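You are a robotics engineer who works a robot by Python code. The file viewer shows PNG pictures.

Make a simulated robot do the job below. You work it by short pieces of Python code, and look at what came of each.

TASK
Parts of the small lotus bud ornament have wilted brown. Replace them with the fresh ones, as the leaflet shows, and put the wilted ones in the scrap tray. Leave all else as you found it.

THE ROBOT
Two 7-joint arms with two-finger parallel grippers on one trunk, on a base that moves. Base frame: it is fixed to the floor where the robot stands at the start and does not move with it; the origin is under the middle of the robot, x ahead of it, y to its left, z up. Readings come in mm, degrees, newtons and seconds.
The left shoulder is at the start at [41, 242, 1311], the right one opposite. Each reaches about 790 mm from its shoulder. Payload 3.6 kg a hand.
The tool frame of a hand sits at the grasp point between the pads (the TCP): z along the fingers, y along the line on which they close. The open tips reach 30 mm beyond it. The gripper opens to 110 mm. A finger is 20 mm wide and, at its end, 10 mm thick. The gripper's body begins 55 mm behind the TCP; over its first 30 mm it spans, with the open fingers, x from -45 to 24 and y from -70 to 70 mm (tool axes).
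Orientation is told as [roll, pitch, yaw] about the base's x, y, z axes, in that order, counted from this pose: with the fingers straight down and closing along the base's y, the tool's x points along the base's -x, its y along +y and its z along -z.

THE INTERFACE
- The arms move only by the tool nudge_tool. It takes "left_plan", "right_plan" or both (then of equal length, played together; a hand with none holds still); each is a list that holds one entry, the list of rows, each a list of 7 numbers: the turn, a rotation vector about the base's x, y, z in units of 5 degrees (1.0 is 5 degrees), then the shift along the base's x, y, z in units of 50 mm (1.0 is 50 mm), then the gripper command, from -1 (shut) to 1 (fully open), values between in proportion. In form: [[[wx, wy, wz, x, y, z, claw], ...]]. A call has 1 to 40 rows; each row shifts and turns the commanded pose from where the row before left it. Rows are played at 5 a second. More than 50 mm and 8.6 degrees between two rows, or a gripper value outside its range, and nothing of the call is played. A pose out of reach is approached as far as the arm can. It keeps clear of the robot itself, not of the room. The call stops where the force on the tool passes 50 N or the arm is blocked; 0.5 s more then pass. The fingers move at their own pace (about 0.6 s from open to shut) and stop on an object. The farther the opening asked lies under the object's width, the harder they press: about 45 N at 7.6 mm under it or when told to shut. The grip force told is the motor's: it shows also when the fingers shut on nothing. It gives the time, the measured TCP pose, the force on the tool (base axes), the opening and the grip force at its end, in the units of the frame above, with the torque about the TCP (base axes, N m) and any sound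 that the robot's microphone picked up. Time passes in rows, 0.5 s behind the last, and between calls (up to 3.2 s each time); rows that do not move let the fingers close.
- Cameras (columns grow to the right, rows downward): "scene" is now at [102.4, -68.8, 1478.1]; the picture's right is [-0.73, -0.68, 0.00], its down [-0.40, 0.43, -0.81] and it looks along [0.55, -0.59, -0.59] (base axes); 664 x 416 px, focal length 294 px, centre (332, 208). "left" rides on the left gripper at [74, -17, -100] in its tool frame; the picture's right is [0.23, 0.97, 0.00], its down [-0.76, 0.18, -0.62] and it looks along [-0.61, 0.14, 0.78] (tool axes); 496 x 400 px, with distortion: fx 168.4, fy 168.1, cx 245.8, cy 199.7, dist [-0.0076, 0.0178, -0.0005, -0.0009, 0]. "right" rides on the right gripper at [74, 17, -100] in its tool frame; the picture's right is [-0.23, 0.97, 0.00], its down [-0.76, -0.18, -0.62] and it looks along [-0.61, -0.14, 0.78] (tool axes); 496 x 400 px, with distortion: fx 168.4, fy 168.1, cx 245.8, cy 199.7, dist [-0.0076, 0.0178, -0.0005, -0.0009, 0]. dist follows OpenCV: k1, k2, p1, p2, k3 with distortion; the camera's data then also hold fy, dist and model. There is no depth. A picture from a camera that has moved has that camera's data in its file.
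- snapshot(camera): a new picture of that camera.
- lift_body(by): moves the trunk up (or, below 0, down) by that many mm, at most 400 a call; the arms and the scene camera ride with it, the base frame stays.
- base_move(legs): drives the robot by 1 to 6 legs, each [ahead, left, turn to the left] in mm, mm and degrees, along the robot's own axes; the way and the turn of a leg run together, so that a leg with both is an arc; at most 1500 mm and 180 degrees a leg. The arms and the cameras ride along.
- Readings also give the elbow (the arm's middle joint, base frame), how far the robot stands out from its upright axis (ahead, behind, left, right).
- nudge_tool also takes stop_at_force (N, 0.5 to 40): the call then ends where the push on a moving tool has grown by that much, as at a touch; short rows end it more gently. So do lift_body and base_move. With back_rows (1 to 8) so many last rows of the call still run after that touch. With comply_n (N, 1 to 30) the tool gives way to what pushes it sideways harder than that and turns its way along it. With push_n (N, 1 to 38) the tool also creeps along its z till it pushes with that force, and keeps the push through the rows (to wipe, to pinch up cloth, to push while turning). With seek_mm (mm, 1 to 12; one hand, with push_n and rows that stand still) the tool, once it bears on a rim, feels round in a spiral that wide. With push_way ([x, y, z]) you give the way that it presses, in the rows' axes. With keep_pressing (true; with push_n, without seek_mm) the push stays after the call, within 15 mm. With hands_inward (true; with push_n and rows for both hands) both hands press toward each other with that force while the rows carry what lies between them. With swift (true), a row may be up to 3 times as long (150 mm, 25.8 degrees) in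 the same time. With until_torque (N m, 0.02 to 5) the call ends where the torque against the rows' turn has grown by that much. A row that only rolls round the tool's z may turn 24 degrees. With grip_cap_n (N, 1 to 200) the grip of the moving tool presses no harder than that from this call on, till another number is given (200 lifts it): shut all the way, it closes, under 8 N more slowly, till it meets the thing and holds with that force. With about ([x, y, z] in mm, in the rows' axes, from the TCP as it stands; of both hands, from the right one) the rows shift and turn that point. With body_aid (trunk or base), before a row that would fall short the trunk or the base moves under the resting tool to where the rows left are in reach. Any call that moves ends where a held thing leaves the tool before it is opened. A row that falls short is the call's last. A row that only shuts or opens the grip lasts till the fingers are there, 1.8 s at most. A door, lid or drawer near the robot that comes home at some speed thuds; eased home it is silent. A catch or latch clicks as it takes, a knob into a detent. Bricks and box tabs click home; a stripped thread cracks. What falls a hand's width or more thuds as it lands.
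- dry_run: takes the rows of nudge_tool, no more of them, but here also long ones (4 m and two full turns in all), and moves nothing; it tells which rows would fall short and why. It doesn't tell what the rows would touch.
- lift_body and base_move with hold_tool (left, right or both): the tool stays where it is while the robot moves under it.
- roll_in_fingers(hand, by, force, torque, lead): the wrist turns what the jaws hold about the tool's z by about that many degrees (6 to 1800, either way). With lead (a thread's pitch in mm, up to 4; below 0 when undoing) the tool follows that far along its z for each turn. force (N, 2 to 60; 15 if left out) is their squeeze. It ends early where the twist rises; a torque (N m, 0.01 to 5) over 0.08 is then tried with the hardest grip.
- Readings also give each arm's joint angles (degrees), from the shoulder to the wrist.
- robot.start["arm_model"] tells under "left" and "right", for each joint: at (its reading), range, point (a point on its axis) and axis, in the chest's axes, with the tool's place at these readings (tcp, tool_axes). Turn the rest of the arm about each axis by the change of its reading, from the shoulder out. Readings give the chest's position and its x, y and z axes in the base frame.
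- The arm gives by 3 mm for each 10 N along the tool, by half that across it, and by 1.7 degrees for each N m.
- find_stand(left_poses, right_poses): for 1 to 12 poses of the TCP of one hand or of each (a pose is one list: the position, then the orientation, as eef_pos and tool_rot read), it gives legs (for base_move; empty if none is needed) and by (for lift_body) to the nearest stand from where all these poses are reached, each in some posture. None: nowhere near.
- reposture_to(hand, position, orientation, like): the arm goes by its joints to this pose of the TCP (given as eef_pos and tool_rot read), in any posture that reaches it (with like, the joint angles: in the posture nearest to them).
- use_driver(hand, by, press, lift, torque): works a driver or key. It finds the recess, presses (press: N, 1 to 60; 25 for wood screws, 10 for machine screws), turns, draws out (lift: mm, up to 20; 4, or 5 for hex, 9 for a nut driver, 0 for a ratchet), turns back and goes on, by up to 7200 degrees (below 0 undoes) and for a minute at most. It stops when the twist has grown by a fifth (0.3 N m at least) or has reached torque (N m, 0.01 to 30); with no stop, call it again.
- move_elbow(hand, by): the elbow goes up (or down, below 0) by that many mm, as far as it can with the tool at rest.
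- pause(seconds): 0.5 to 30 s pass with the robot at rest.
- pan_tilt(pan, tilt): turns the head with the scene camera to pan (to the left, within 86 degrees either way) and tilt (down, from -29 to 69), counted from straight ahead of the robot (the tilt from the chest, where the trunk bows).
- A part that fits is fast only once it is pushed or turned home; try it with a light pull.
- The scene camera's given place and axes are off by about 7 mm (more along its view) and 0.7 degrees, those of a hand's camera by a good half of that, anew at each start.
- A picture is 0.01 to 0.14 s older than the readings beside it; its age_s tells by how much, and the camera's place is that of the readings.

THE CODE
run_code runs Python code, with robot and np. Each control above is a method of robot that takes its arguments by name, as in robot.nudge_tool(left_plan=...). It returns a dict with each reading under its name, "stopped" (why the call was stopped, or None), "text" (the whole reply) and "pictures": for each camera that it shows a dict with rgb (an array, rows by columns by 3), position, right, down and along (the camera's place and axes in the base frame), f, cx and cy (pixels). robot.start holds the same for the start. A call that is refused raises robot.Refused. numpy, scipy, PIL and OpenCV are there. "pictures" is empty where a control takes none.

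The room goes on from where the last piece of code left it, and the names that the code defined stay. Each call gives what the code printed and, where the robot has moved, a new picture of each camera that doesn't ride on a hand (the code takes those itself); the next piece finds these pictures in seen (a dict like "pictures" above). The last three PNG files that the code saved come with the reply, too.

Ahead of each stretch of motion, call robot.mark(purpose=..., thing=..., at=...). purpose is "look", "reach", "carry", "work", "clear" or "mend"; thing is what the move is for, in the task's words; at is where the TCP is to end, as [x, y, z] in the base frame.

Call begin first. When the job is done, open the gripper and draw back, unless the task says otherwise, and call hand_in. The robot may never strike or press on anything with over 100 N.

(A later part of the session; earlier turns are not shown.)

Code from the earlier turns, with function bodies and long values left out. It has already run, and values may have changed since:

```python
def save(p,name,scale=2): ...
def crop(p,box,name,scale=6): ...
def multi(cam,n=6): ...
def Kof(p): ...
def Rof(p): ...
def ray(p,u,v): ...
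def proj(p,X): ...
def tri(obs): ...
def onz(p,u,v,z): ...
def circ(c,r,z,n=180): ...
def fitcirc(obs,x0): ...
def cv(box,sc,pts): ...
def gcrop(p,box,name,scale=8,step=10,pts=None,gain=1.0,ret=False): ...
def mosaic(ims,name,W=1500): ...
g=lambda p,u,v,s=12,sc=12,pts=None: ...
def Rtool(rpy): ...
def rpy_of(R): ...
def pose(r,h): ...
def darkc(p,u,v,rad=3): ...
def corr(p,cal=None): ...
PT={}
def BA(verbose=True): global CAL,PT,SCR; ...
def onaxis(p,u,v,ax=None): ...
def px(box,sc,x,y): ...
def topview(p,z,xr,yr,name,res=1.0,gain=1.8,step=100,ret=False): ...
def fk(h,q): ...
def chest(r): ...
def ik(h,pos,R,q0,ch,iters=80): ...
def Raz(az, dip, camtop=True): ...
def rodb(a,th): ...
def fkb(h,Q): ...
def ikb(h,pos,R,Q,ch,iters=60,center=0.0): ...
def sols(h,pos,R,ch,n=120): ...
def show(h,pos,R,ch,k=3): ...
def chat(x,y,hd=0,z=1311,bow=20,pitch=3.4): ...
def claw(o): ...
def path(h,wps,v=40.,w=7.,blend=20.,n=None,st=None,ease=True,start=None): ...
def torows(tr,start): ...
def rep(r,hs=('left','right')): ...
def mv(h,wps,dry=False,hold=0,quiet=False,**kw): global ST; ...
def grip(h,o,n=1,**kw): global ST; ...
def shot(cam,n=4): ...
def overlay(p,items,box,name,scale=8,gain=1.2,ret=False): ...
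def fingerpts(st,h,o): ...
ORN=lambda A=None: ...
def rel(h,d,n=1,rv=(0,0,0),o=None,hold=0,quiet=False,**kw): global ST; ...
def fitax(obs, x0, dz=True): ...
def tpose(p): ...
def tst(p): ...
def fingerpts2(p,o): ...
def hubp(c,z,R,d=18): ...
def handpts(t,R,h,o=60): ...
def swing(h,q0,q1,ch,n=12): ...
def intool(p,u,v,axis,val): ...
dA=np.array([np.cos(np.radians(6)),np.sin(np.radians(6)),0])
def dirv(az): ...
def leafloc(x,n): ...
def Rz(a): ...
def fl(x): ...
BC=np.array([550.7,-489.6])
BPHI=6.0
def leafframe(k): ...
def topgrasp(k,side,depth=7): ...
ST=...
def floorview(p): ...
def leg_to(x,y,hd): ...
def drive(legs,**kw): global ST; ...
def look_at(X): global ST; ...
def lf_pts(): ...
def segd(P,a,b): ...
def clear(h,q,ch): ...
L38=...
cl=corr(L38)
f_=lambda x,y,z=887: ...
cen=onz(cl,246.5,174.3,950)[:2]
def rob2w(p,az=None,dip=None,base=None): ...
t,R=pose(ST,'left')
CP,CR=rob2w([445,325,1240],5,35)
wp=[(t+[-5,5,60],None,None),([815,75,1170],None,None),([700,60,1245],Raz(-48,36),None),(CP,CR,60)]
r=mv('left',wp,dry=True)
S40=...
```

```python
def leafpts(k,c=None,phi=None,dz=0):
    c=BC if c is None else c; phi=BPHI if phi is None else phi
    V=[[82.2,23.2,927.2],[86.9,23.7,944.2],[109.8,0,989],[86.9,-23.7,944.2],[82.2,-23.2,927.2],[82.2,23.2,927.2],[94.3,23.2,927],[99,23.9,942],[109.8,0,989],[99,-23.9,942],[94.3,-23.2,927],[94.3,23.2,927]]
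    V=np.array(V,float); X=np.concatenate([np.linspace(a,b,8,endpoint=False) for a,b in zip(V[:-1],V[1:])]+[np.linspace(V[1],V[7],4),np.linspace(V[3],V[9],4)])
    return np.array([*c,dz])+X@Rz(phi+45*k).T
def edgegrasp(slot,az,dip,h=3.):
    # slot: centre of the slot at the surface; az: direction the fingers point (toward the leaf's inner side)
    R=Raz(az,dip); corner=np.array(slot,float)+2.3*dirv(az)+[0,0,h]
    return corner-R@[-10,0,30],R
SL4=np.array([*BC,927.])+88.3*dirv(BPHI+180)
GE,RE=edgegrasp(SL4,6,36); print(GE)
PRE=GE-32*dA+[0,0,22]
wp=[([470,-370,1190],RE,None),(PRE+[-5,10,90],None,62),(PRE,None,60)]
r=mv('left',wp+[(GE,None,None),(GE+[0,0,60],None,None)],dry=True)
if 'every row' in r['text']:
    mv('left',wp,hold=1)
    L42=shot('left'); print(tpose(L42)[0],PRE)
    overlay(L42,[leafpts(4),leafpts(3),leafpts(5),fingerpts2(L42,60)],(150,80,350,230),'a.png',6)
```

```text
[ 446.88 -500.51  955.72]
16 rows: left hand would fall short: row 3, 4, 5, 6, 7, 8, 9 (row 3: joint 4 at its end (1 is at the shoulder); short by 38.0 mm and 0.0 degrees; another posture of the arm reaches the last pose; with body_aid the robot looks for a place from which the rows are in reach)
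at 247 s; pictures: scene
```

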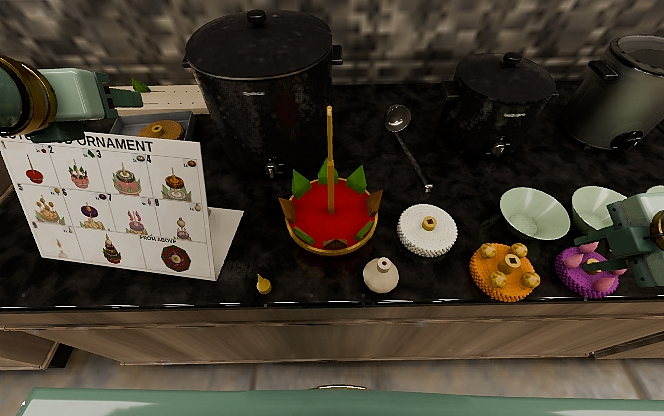

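```python
wp=[([508,-330,1200],RE,None),([478,-415,1105],None,None),(PRE+[5,8,55],None,62),(PRE,None,60)]
r=mv('left',wp+[(GE,None,None),(GE+[0,0,60],None,None)],dry=True,blend=12)
if 'every row' in r['text']:
    mv('left',wp,hold=1,blend=12)
    L42=shot('left'); print(tpose(L42)[0],PRE)
    overlay(L42,[leafpts(4),leafpts(3),leafpts(5),fingerpts2(L42,60)],(150,80,350,230),'a.png',6)
```

```text
16 rows: left hand would fall short: row 11 (row 11: the arm would meet the robot's body; short by 26.0 mm and 0.0 degrees; another posture of the arm reaches the last pose; with body_aid the robot looks for a place from which the rows are in reach)
at 247 s; pictures: scene
```

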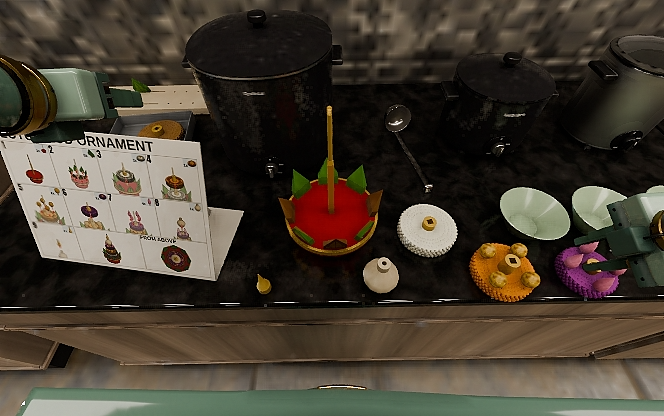

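```python
PRE=GE-4*dA+[0,0,30]
wp=[([508,-330,1200],RE,None),([478,-415,1105],None,None),(PRE+[6,6,55],None,62),(PRE,None,60)]
r=mv('left',wp+[(GE,None,None),(GE+[0,0,60],None,None)],dry=True,blend=12)
if 'every row' in r['text']:
    mv('left',wp,hold=1,blend=12)
    L42=shot('left'); print(tpose(L42)[0],PRE)
    overlay(L42,[leafpts(4),leafpts(3),leafpts(5),fingerpts2(L42,60)],(150,80,350,230),'a.png',6)
```

```text
15 rows: every row is in reach
left pos [444.7, -501.0, 983.6] rot [0.3, 54.4, -173.8] F [0.4, 0.7, -0.4] T [-0.02, 0.02, -0.02] open 61.0 gf 0.1 q [64, 10, -107, 112, 55, -135, -18] el [366, -241, 1150]
  >> left joints allow a turn about the tool's z of: [180.0, -250.0]
   err [ 1.8 -0.1 -2.1] [-0.1 -0.4 -0. ]
[ 443.32 -501.88  984.36] [ 442.9  -500.93  985.72]
at 250 s; pictures: scene, a.png
```

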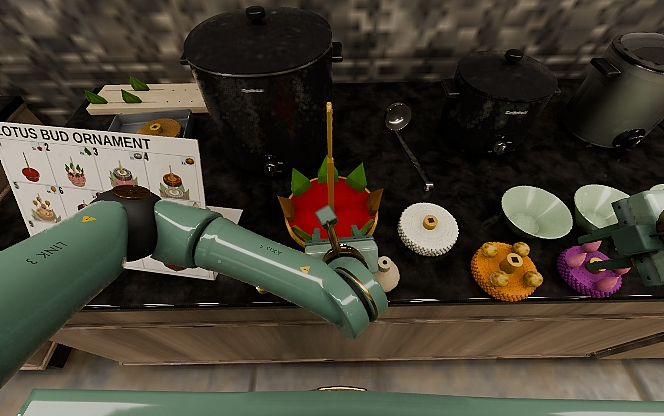

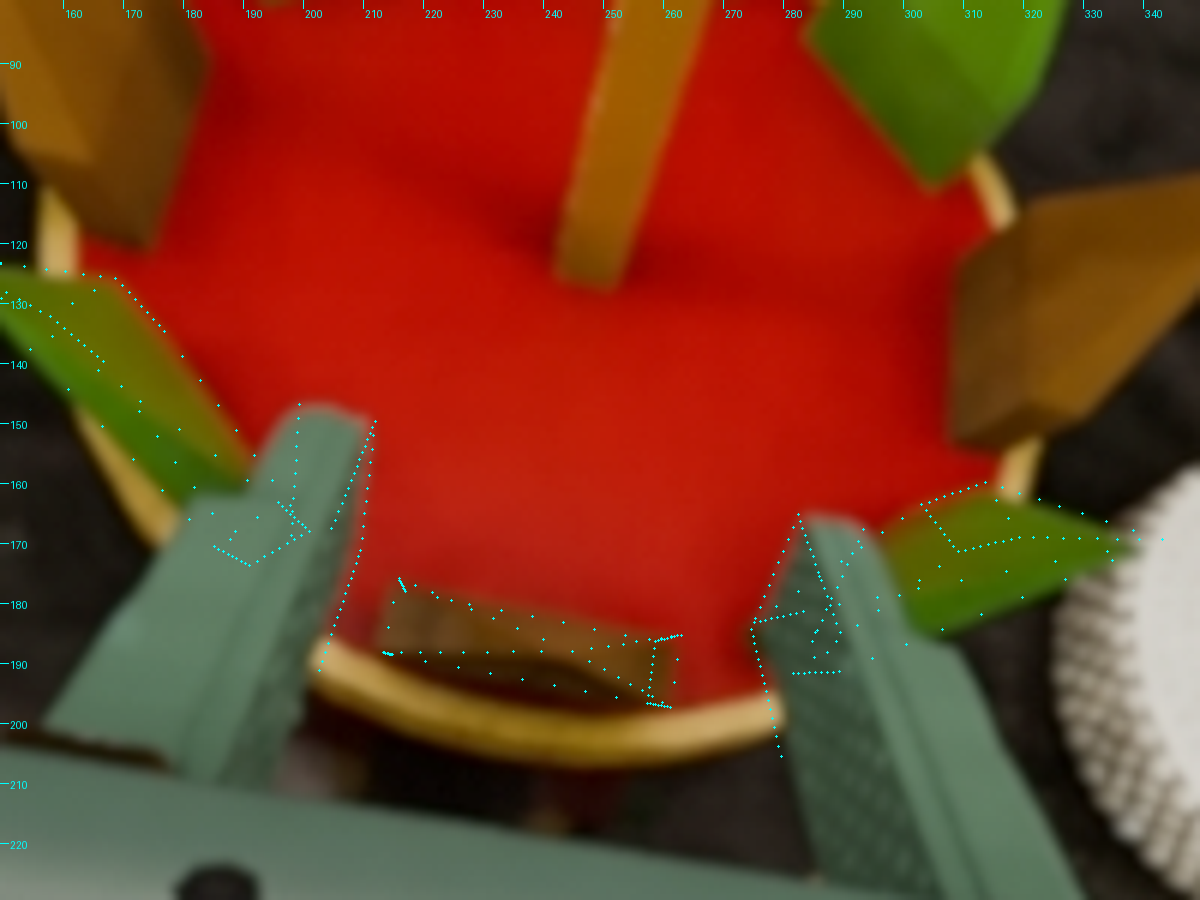

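```python
mv('left',[(GE+[0,1.0,0],RE,55)],start=tpose(L42),v=14,hold=1)
L43=shot('left'); print(tpose(L43)[0],GE)
overlay(L43,[leafpts(4),leafpts(3),leafpts(5),fingerpts2(L43,55)],(170,120,330,230),'a.png',8,gain=1.5)
gcrop(L43,(170,120,330,230),'b.png',8,gain=1.7)
```

```text
left pos [447.3, -498.9, 956.7] rot [0.2, 53.9, -173.8] F [0.2, -1.1, 0.0] T [-0.01, -0.02, 0.01] open 55.0 gf 0.1 q [64, 9, -111, 108, 51, -128, -19] el [360, -242, 1149]
  >> left joints allow a turn about the tool's z of: [180.0, -260.0]
   err [0.4 0.6 1. ] [-0.1  0.1  0. ]
[ 447.92 -498.75  956.87] [ 446.88 -500.51  955.72]
at 252 s; pictures: scene, a.png, b.png
```

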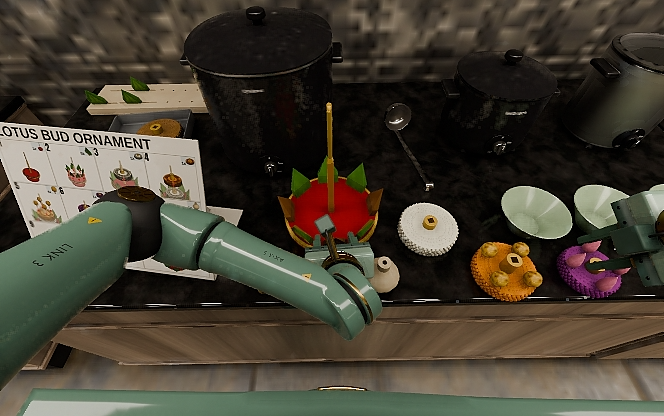

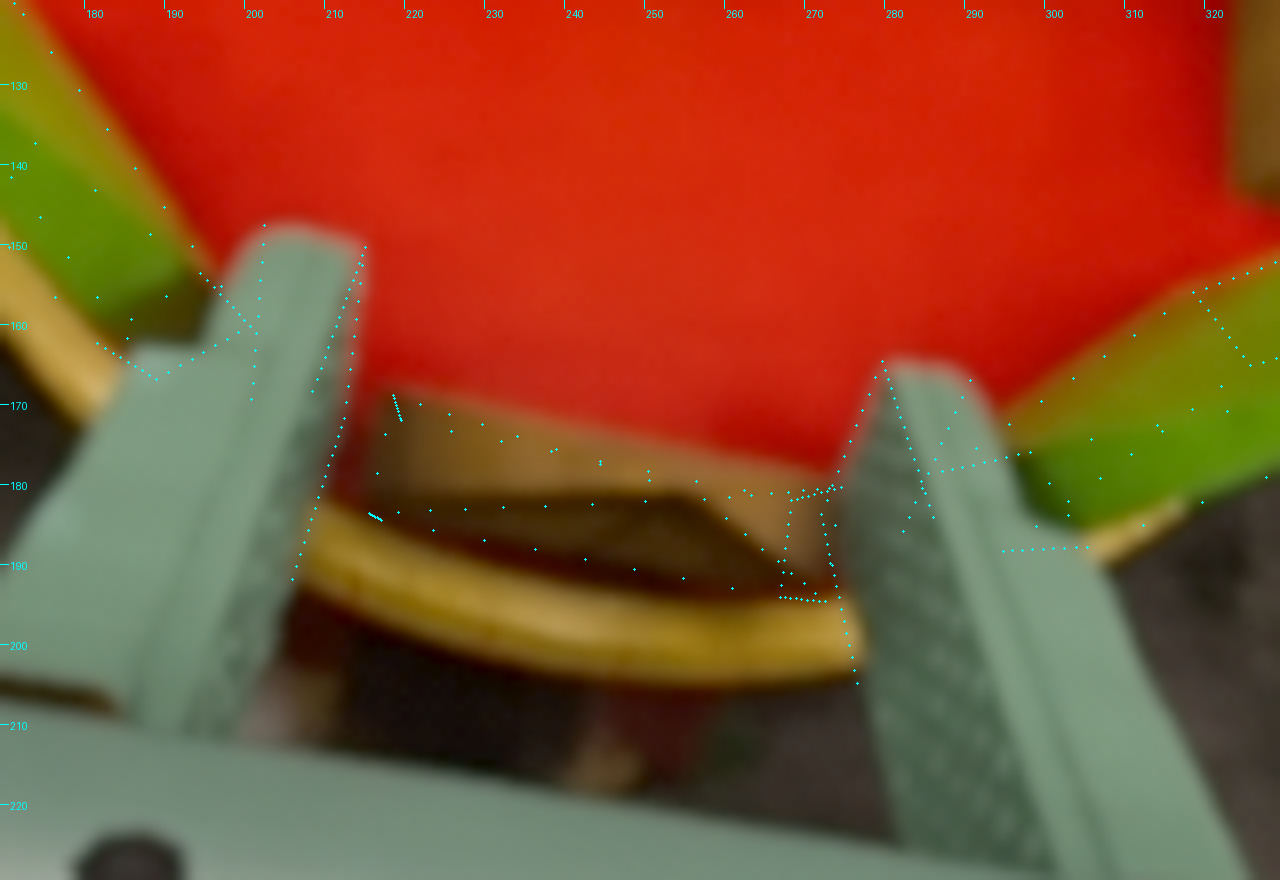

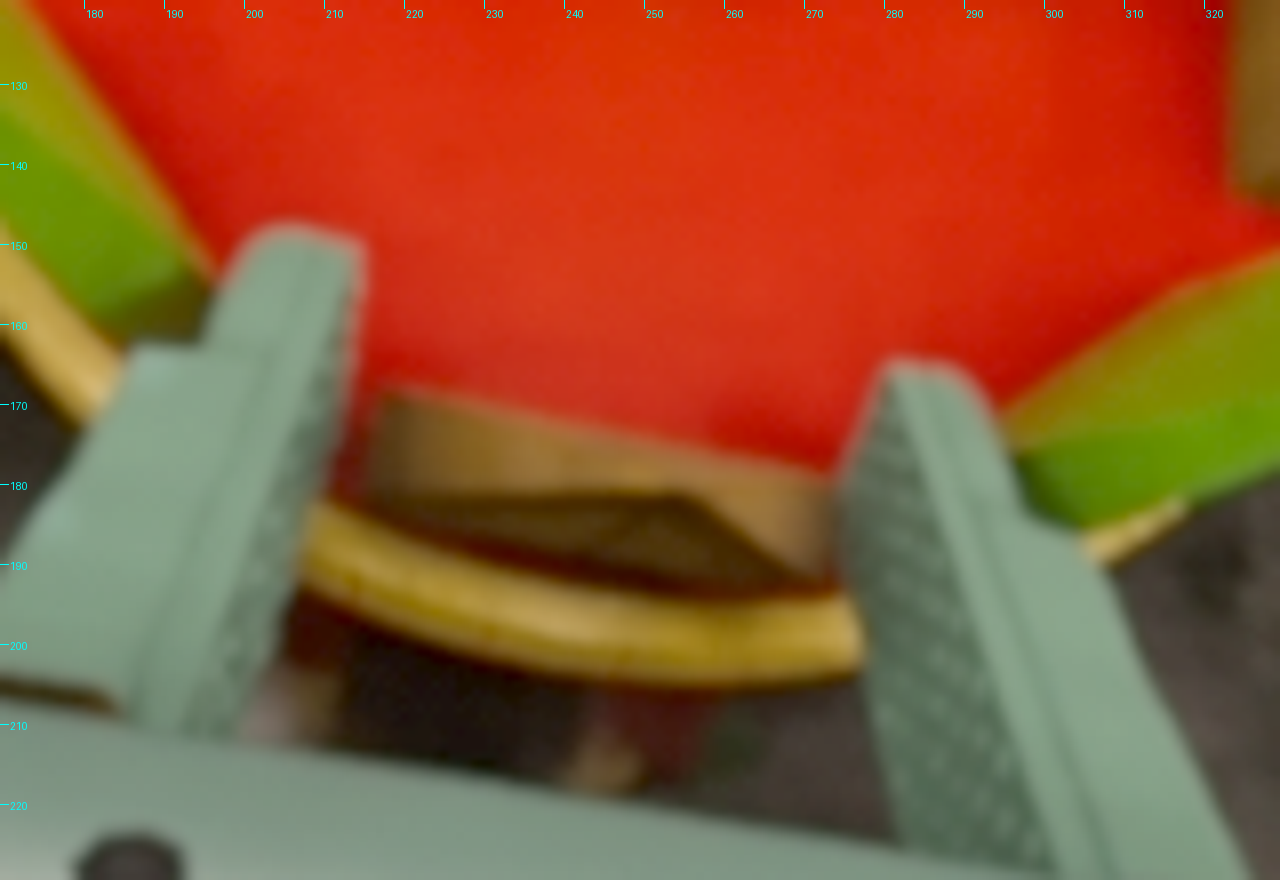

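```python
grip('left',0)
L44=shot('left'); W4_G=pose(ST,'left'); print(tpose(L44)[0])
robot.mark(purpose='work',thing='wilted leaf at the front',at=(W4_G[0]+[0,0,30]).tolist())
r=rel('left',[0,0,7],n=3,stop_at_force=14,hold=3)
L45=shot('left');S45=shot('scene')
mosaic([gcrop(L44,(190,130,310,220),None,6,ret=True,gain=1.5),gcrop(L45,(190,130,310,220),None,6,ret=True,gain=1.5)],'a.png')
```

```text
left pos [447.6, -499.1, 957.2] rot [0.4, 53.7, -173.7] F [-1.0, -1.7, -0.1] T [-0.06, 0.0, -0.03] open 46.9 gf 45.0 q [64, 9, -111, 108, 50, -127, -19] el [365, -243, 1150]
  >> left joints allow a turn about the tool's z of: [180.0, -260.0]
[ 448.56 -498.85  957.44]
left pos [447.3, -498.6, 963.6] rot [0.5, 53.7, -173.6] F [-0.6, -3.4, -0.8] T [-0.12, 0.01, -0.03] open 46.9 gf 44.8 q [64, 10, -110, 109, 52, -128, -19] el [364, -243, 1152]
  >> left joints allow a turn about the tool's z of: [180.0, -260.0]
at 254 s; pictures: scene, a.png
```

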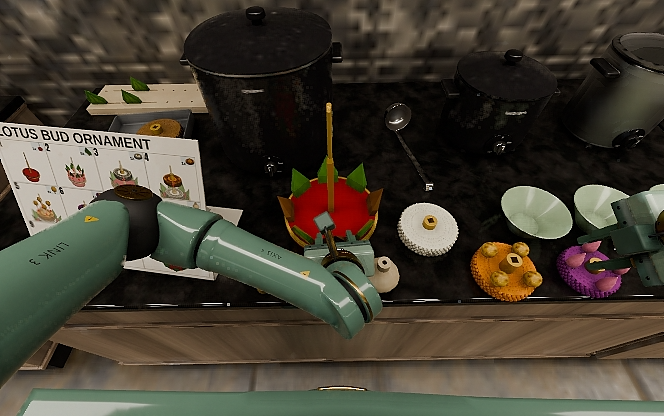

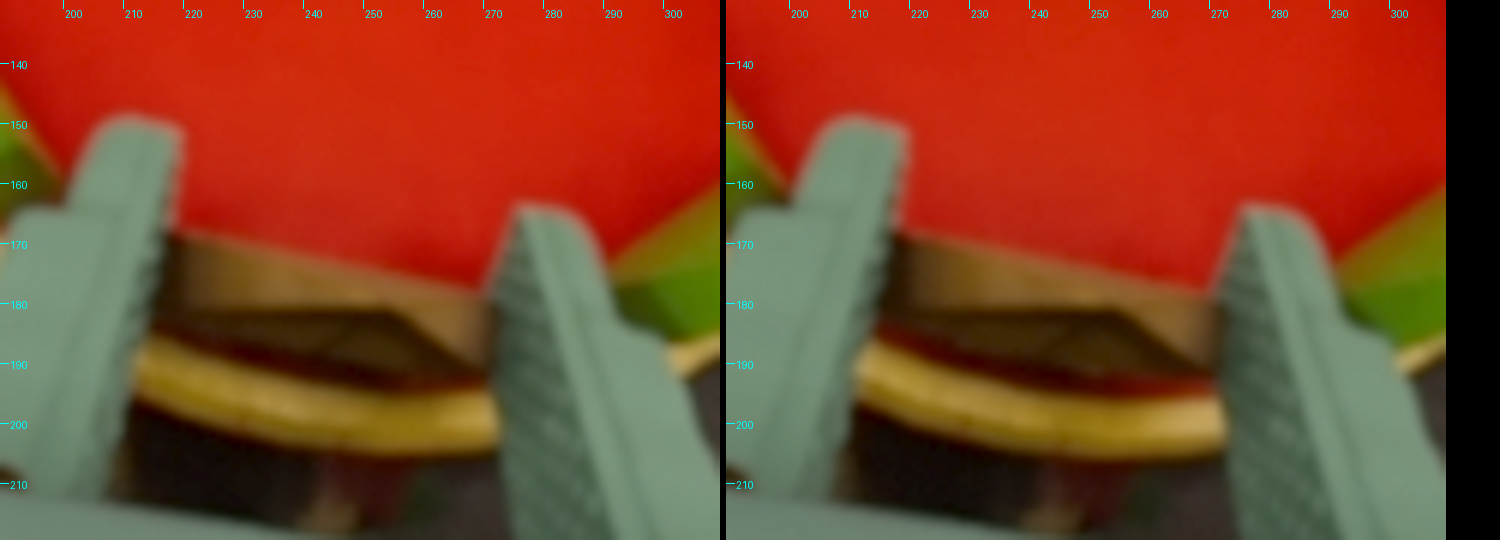

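```python
robot.mark(purpose='carry',thing='wilted leaf',at=[860,150,905])
rel('left',[0,-0.6,6],n=1,quiet=True) if False else None
t,R=pose(ST,'left')
mv('left',[(t+[0,-0.6,8],None,None),(t+[0,-0.6,30],None,None),(t+[14,25,75],None,None)],v=16,blend=5,hold=1)
L46=shot('left');S46=shot('scene');R46=shot('right')
gcrop(L46,(170,120,330,230),'a.png',8,gain=1.5); gcrop(S46,(270,160,400,290),'b.png',8,gain=1.4); save(R46,'c.png',2)
```

```text
left pos [461.6, -473.9, 1038.7] rot [0.2, 53.7, -173.8] F [0.1, 0.7, -0.3] T [-0.02, 0.02, 0.02] open 46.9 gf 45.2 q [70, 16, -102, 121, 62, -137, -20] el [374, -208, 1179]
  >> left joints allow a turn about the tool's z of: [180.0, -250.0]
   err [ 0.3 -0.3  0.1] [0.2 0.  0. ]
at 256 s; pictures: scene, a.png, b.png, c.png
```

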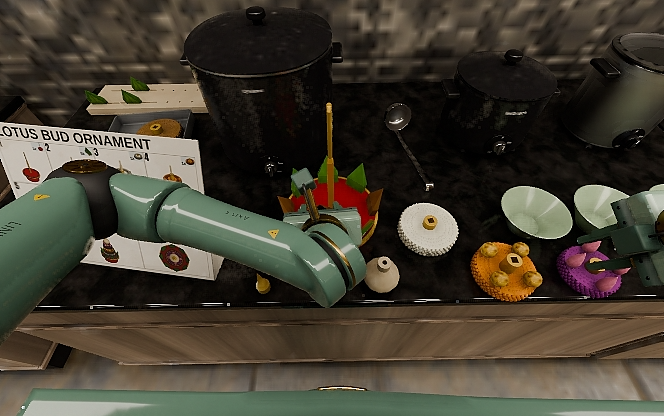

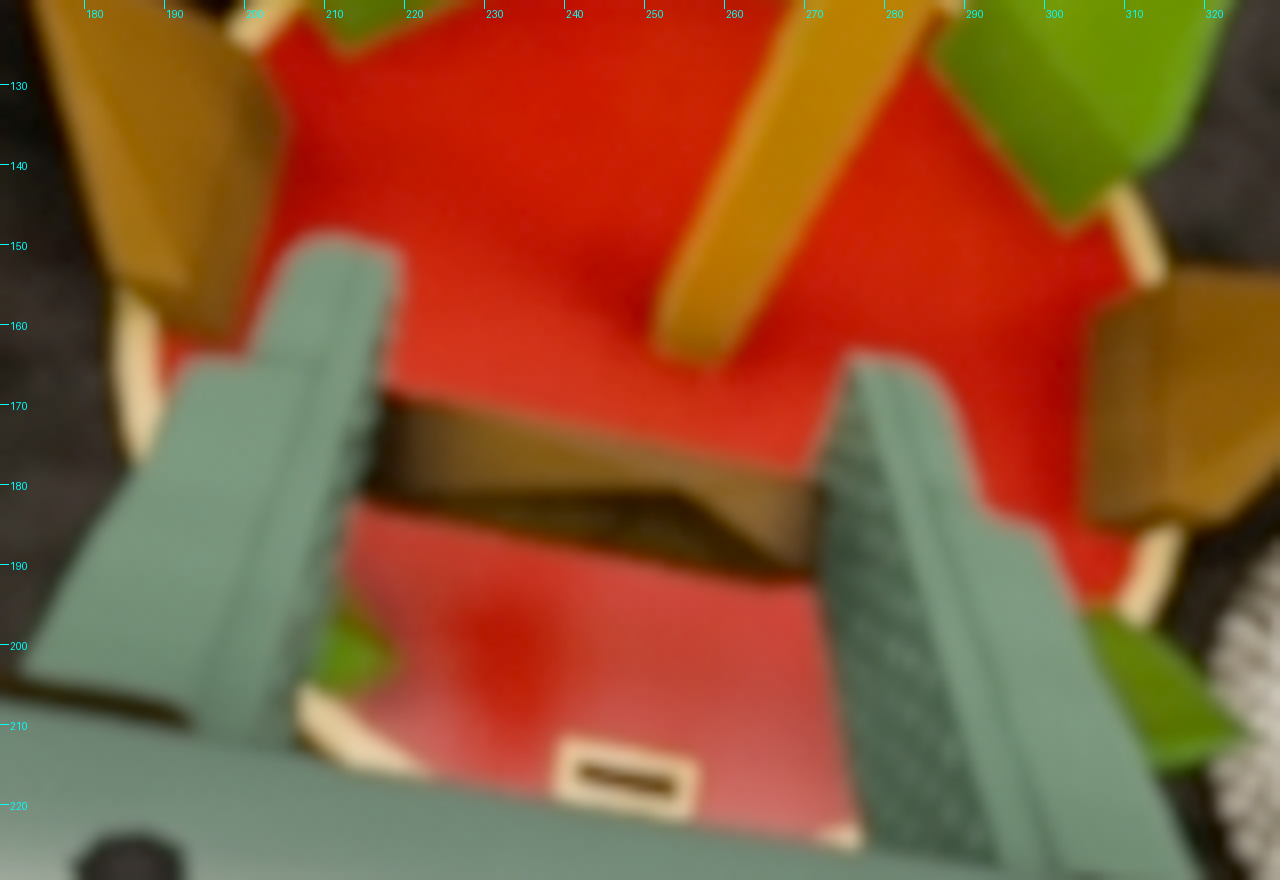

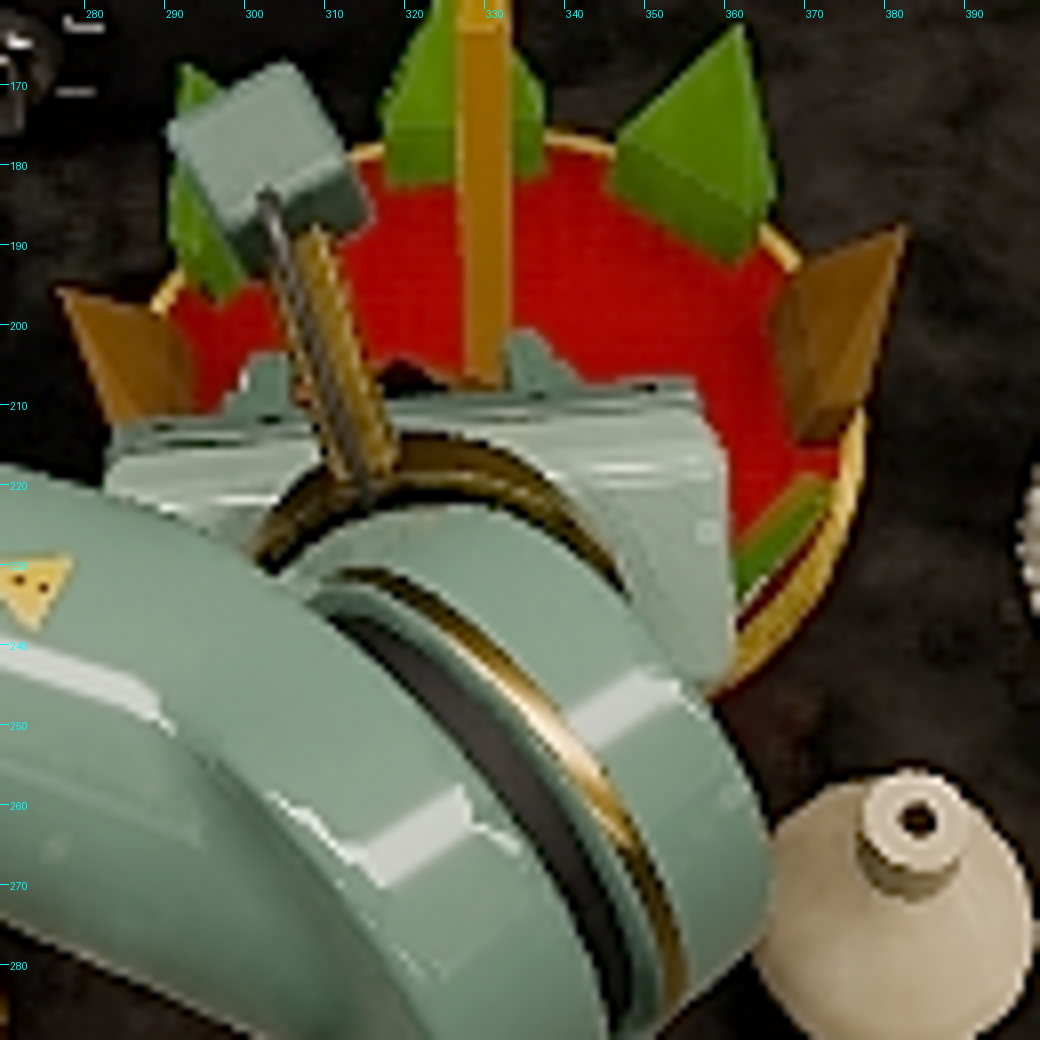

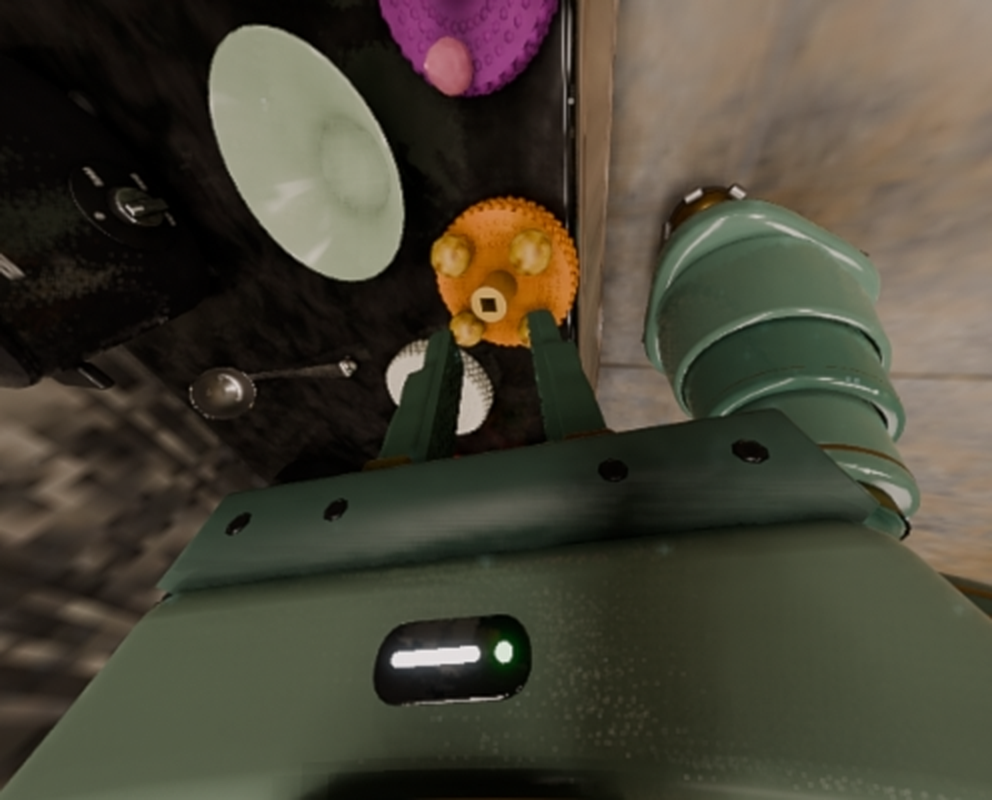

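```python
def inbowl(X,k): return Rz(-(BPHI+45*k))@(np.array(X)-[*BC,0])
for u,v in [(247.8,216.7),(241.3,215.8),(254.2,217.8),(248,215.3),(247.6,218.2),(239.3,211.7),(257,214.3)]: print(inbowl(onz(corr(L46),u,v,927),4).round(1))
CP,CR=rob2w([445,325,1240],5,36)
wp=[([480,-415,1110],None,None),([510,-330,1205],None,None),(CP,CR,None)]
r=mv('left',wp,dry=True,blend=12)
if 'every row' in r['text']:
    mv('left',wp,blend=12)
    look_at([520,-330,1060])
    S47=shot('scene'); L47=shot('left'); u,v=proj(corr(S47),tpose(L47)[0])[0]
    gcrop(S47,(int(u-40),int(v-40),int(u+50),int(v+50)),'a.png',11,5,gain=1.6)
    u,v=proj(corr(S47),[*BC,927])[0]; gcrop(S47,(int(u-65),int(v-60),int(u+65),int(v+60)),'b.png',8,gain=1.4)
```

```text
[ 88.   -1.3 927. ]
[ 88.2 -10.4 927. ]
[ 88.    7.8 927. ]
[ 86.   -1.3 927. ]
[ 90.1  -1.3 927. ]
[ 83.1 -13.9 927. ]
[ 82.5  11.2 927. ]
11 rows: every row is in reach
left pos [497.9, -187.7, 1239.7] rot [-0.2, 53.9, -175.8] F [0.0, 0.1, 0.0] T [0.03, -0.01, 0.0] open 46.9 gf 44.3 q [86, 80, -72, 140, 74, -90, -85] el [180, 37, 1308]
  >> left joints allow a turn about the tool's z of: [80.0, -250.0]
   err [-1.5  0.6 -0.3] [ 0.1  0.1 -0.2]
head [22.5, 43.6]
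at 260 s; pictures: scene, a.png, b.png
```

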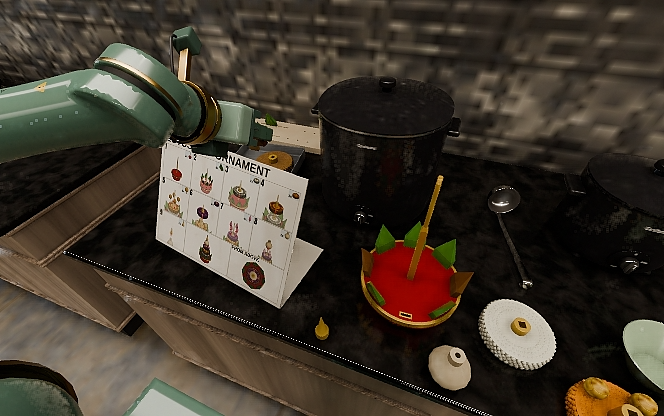

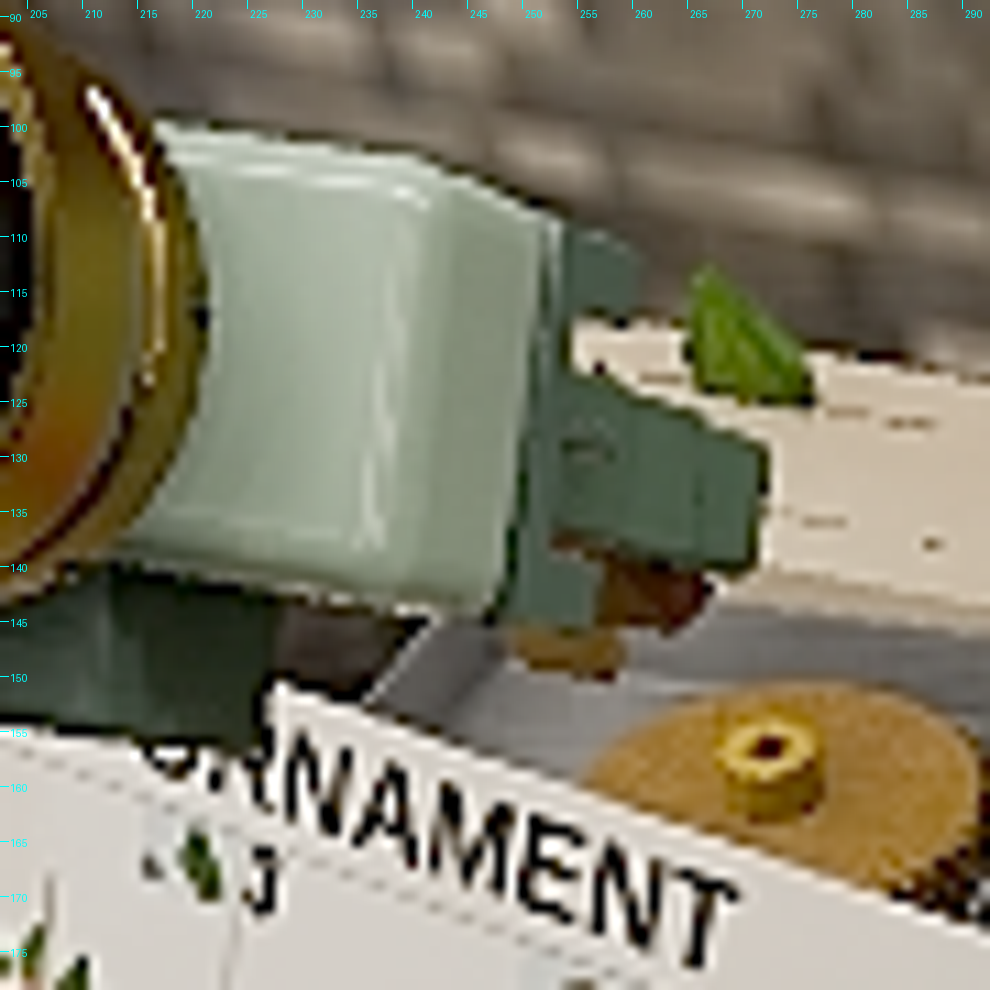

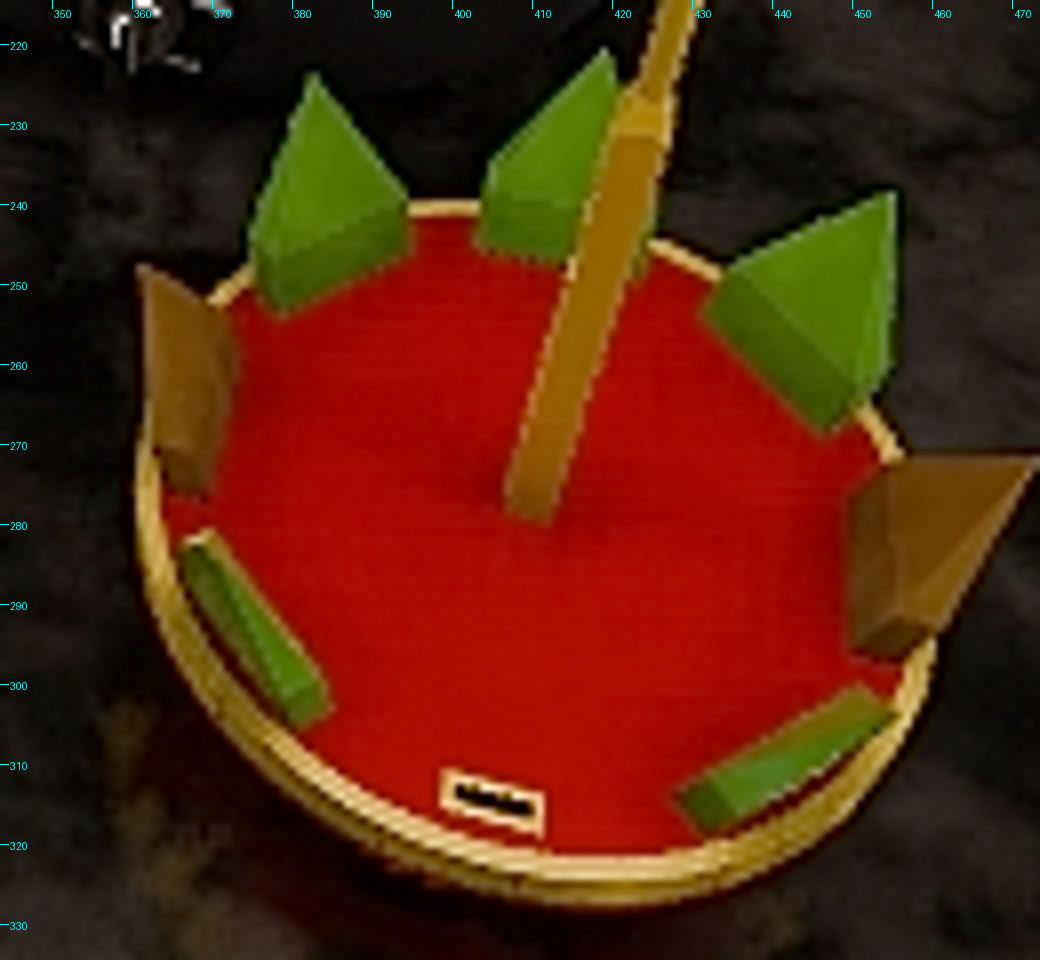

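```python
SLOT_T=W4_G[1].T@(SL4-W4_G[0]); print('slot in tool',SLOT_T)
t,R=tpose(L47); sp=t+R@SLOT_T; print(proj(corr(S47),[sp+[0,y,-d] for d in(0,10,14,18) for y in(8,-8)]).round(1))
drive([leg_to(66,250,-61)])
look_at([930,170,880])
CH=chest(ST)
def simpath(h,wp,ch=None,every=2,**kw):
    q=np.array([ST[h+'_joint angles']],float); ch=ch or chest(ST); tr=path(h,wp,**kw)[0]
    for i,(p_,R_,_) in enumerate(tr):
        q,e,_=ikb(h,p_,R_,q,ch,20)
        if (len(tr)-1-i)%every==0: print(p_.round(),q.round().astype(int).tolist()[0],e.round(),clear(h,q[0],ch))
RD=Raz(-10,42); DP=np.array([900,143,856+14.])-RD@SLOT_T
wpD=[([690,70,1245],Raz(-35,40),None),([830,130,1160],RD,None),(DP+[0,0,130],None,None),(DP+[0,0,42],None,None)]
simpath('left',wpD+[(DP,None,None)]); mv('left',wpD+[(DP,None,None)],dry=True)
```

```text
slot in tool [-15.33   1.2   30.15]
[[248.4 140.7]
 [256.6 142.5]
 [249.6 145.9]
 [257.7 147.7]
 [250.  147.9]
 [258.1 149.8]
 [250.5 149.9]
 [258.5 151.8]]
left pos [565.8, 8.1, 1239.7] rot [-0.2, 54.1, 121.7] F [0.1, 0.0, -0.1] T [0.02, 0.01, -0.01] open 46.9 gf 44.9 q [86, 80, -72, 140, 74, -90, -85] el [618, 390, 1310]
right pos [-121.6, -216.5, 1061.3] rot [-17.8, -0.4, 32.8] F [-0.4, -0.4, 1.5] T [0.01, -0.03, 0.0] open 30.6 gf 0.0 q [38, 98, -54, 135, 88, -67, -31] el [-394, -38, 1335]
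  >> cut short: leg 1
base [79.3, 253.1, -62.9] chest [86.3, 236.4, 1311.8] t 266.3
head [58.1, 36.0]
[ 582.   16. 1241.] [86, 81, -72, 139, 75, -90, -85] [0.] {'upper': 305, 'fore': 245, 'wrist': 125, 'hand': 101, 'el': [615.0, 401.0, 1310.0]}
[ 649.   50. 1243.] [87, 86, -72, 132, 78, -93, -84] [0.] {'upper': 324, 'fore': 247, 'wrist': 135, 'hand': 107, 'el': [608.0, 428.0, 1314.0]}
[ 714.   80. 1230.] [85, 89, -73, 124, 77, -93, -82] [0.] {'upper': 332, 'fore': 234, 'wrist': 156, 'hand': 115, 'el': [603.0, 441.0, 1314.0]}
[ 774.  106. 1194.] [82, 89, -77, 115, 70, -89, -79] [0.] {'upper': 331, 'fore': 202, 'wrist': 166, 'hand': 112, 'el': [603.0, 442.0, 1311.0]}
[ 830.  129. 1153.] [78, 87, -80, 103, 65, -84, -78] [0.] {'upper': 322, 'fore': 178, 'wrist': 171, 'hand': 128, 'el': [606.0, 431.0, 1304.0]}
[ 863.  139. 1087.] [73, 84, -85, 93, 56, -69, -78] [0.] {'upper': 307, 'fore': 145, 'wrist': 145, 'hand': 140, 'el': [610.0, 418.0, 1292.0]}
[ 887.  146. 1018.] [67, 79, -89, 81, 48, -56, -77] [0.] {'upper': 279, 'fore': 129, 'wrist': 136, 'hand': 156, 'el': [614.0, 394.0, 1271.0]}
[888. 146. 943.] [60, 71, -92, 70, 39, -47, -69] [0.] {'upper': 237, 'fore': 115, 'wrist': 125, 'hand': 146, 'el': [613.0, 363.0, 1237.0]}
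[888. 146. 902.] [56, 65, -93, 62, 34, -42, -65] [0.] {'upper': 208, 'fore': 106, 'wrist': 119, 'hand': 139, 'el': [608.0, 343.0, 1213.0]}
17 rows: every row is in reach
at 268 s; pictures: scene
```

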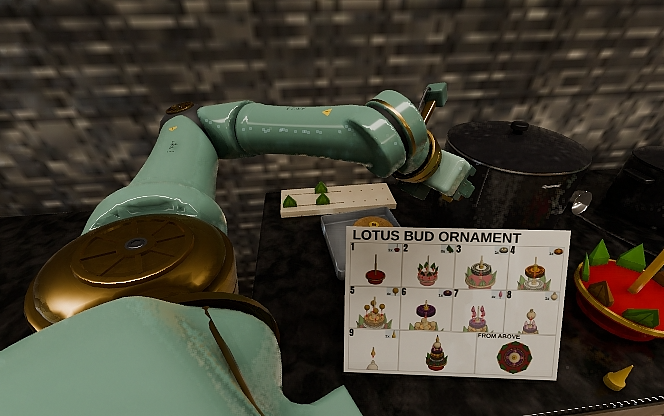

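```python
mv('left',wpD,hold=1)
L48=shot('left'); save(L48,'a.png',2.5)
cl=corr(L48); print(clear('left',ST['left_joint angles'],chest(ST)))
```

```text
left pos [887.8, 148.0, 942.5] rot [-0.1, 47.8, 169.9] F [0.6, 0.2, 0.3] T [-0.03, -0.01, -0.02] open 46.9 gf 44.9 q [57, 71, -89, 70, 38, -47, -70] el [614, 366, 1238]
  >> left joints allow a turn about the tool's z of: [110.0, -360.0]
   err [-0.4  1.7 -1.1] [ 0.1  0.2 -0. ]
{'upper': 239, 'fore': 114, 'wrist': 124, 'hand': 144, 'el': [611.0, 366.0, 1237.0]}
at 272 s; pictures: scene, a.png
```

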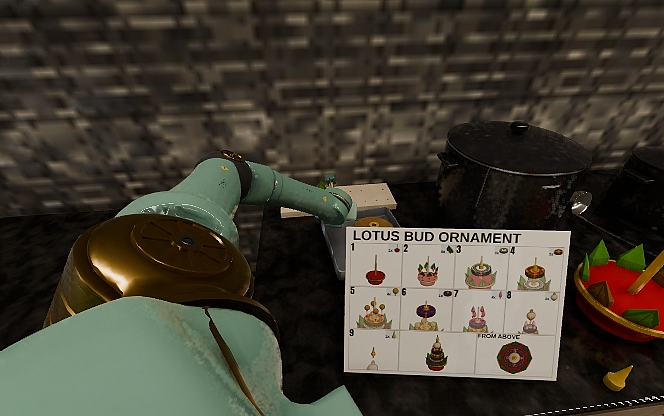

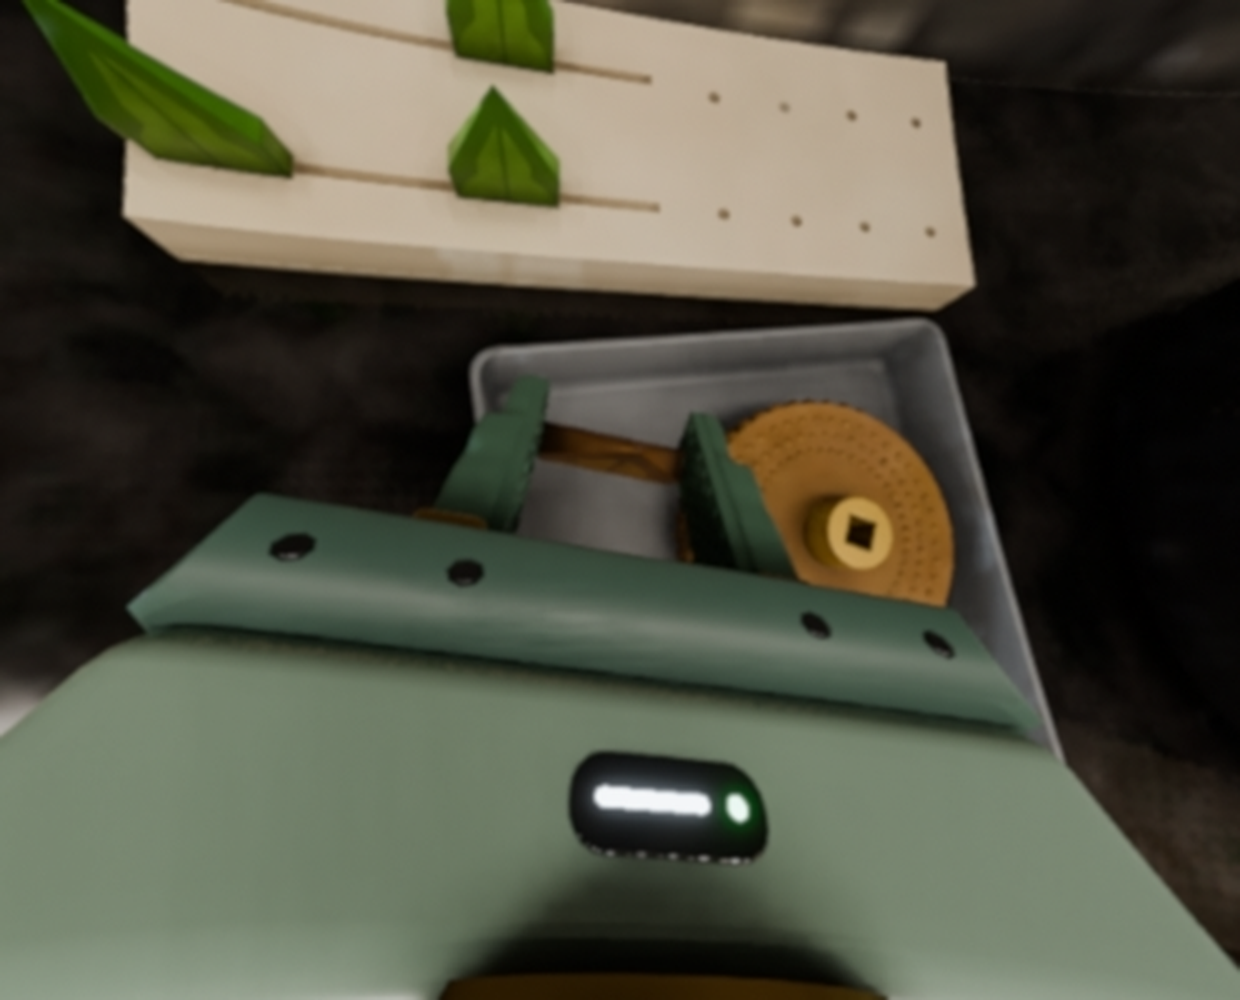

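```python
print(f_(476,370,887),f_(478,415,887))
b=(0,0)
for n,(x,y) in dict(Bl=(456,195),Br=(559,206),Al=(156,157),Ar=(292,177),Cl=(456,56),Cr=(553,72),s1=(300,167),s2=(657,208),s3=(240,2),s4=(648,78)).items(): print(n,f_(x,y,873.5).round(1))
print('tipB',tri([(cl,197,34.3),(corr(S40),309.2,189.5),(corr(L38),-20,85)][:2]))
rel('left',[0,-4,-30],n=2,quiet=True)
r=rel('left',[0,0,-18],n=6,stop_at_force=2.5,hold=1)
robot.mark(purpose='clear',thing='wilted leaf',at=[930,160,960])
grip('left',54,n=3)
L49=shot('left'); save(L49,'a.png',2.5)
```

```text
[941.75 197.23] [922.32 195.9 ]
Bl [1034.1  210.6]
Br [1035.3  162.6]
Al [1030.2  325.2]
Ar [1031.6  278.2]
Cl [1107.8  212. ]
Cr [1109.6  165.4]
s1 [1037.   275.4]
s2 [1041.   112.8]
s3 [1108.8  299.7]
s4 [1116.4  115.5]
tipB (array([1004.68,  184.24,  945.96]), [[-0.1, -0.1], [0.0, 0.0]])
STOPPED: stopped in row 6 (left hand): the force on the tool changed by as much as was asked; the commanded pose now lies on the row's line, as far along as the tool got
left pos [888.1, 141.8, 902.4] rot [-0.2, 47.8, 169.9] F [-0.9, -0.4, 1.0] T [0.03, -0.03, 0.0] open 46.9 gf 44.8 q [56, 65, -93, 61, 35, -42, -66] el [604, 340, 1212]
  >> left joints allow a turn about the tool's z of: [130.0, -360.0]
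  >> stopped in row 6 (left hand): the force on the tool changed by as much as was asked; the commanded pose now lies on the row's line, as far along as the tool got
left pos [888.2, 141.5, 901.9] rot [-0.2, 47.8, 169.7] F [-1.4, -0.2, -0.4] T [0.0, -0.01, 0.01] open 53.6 gf 0.1 q [56, 65, -93, 61, 35, -42, -66] el [607, 339, 1210]
  >> left joints allow a turn about the tool's z of: [130.0, -360.0]
at 275 s; pictures: scene, a.png
```

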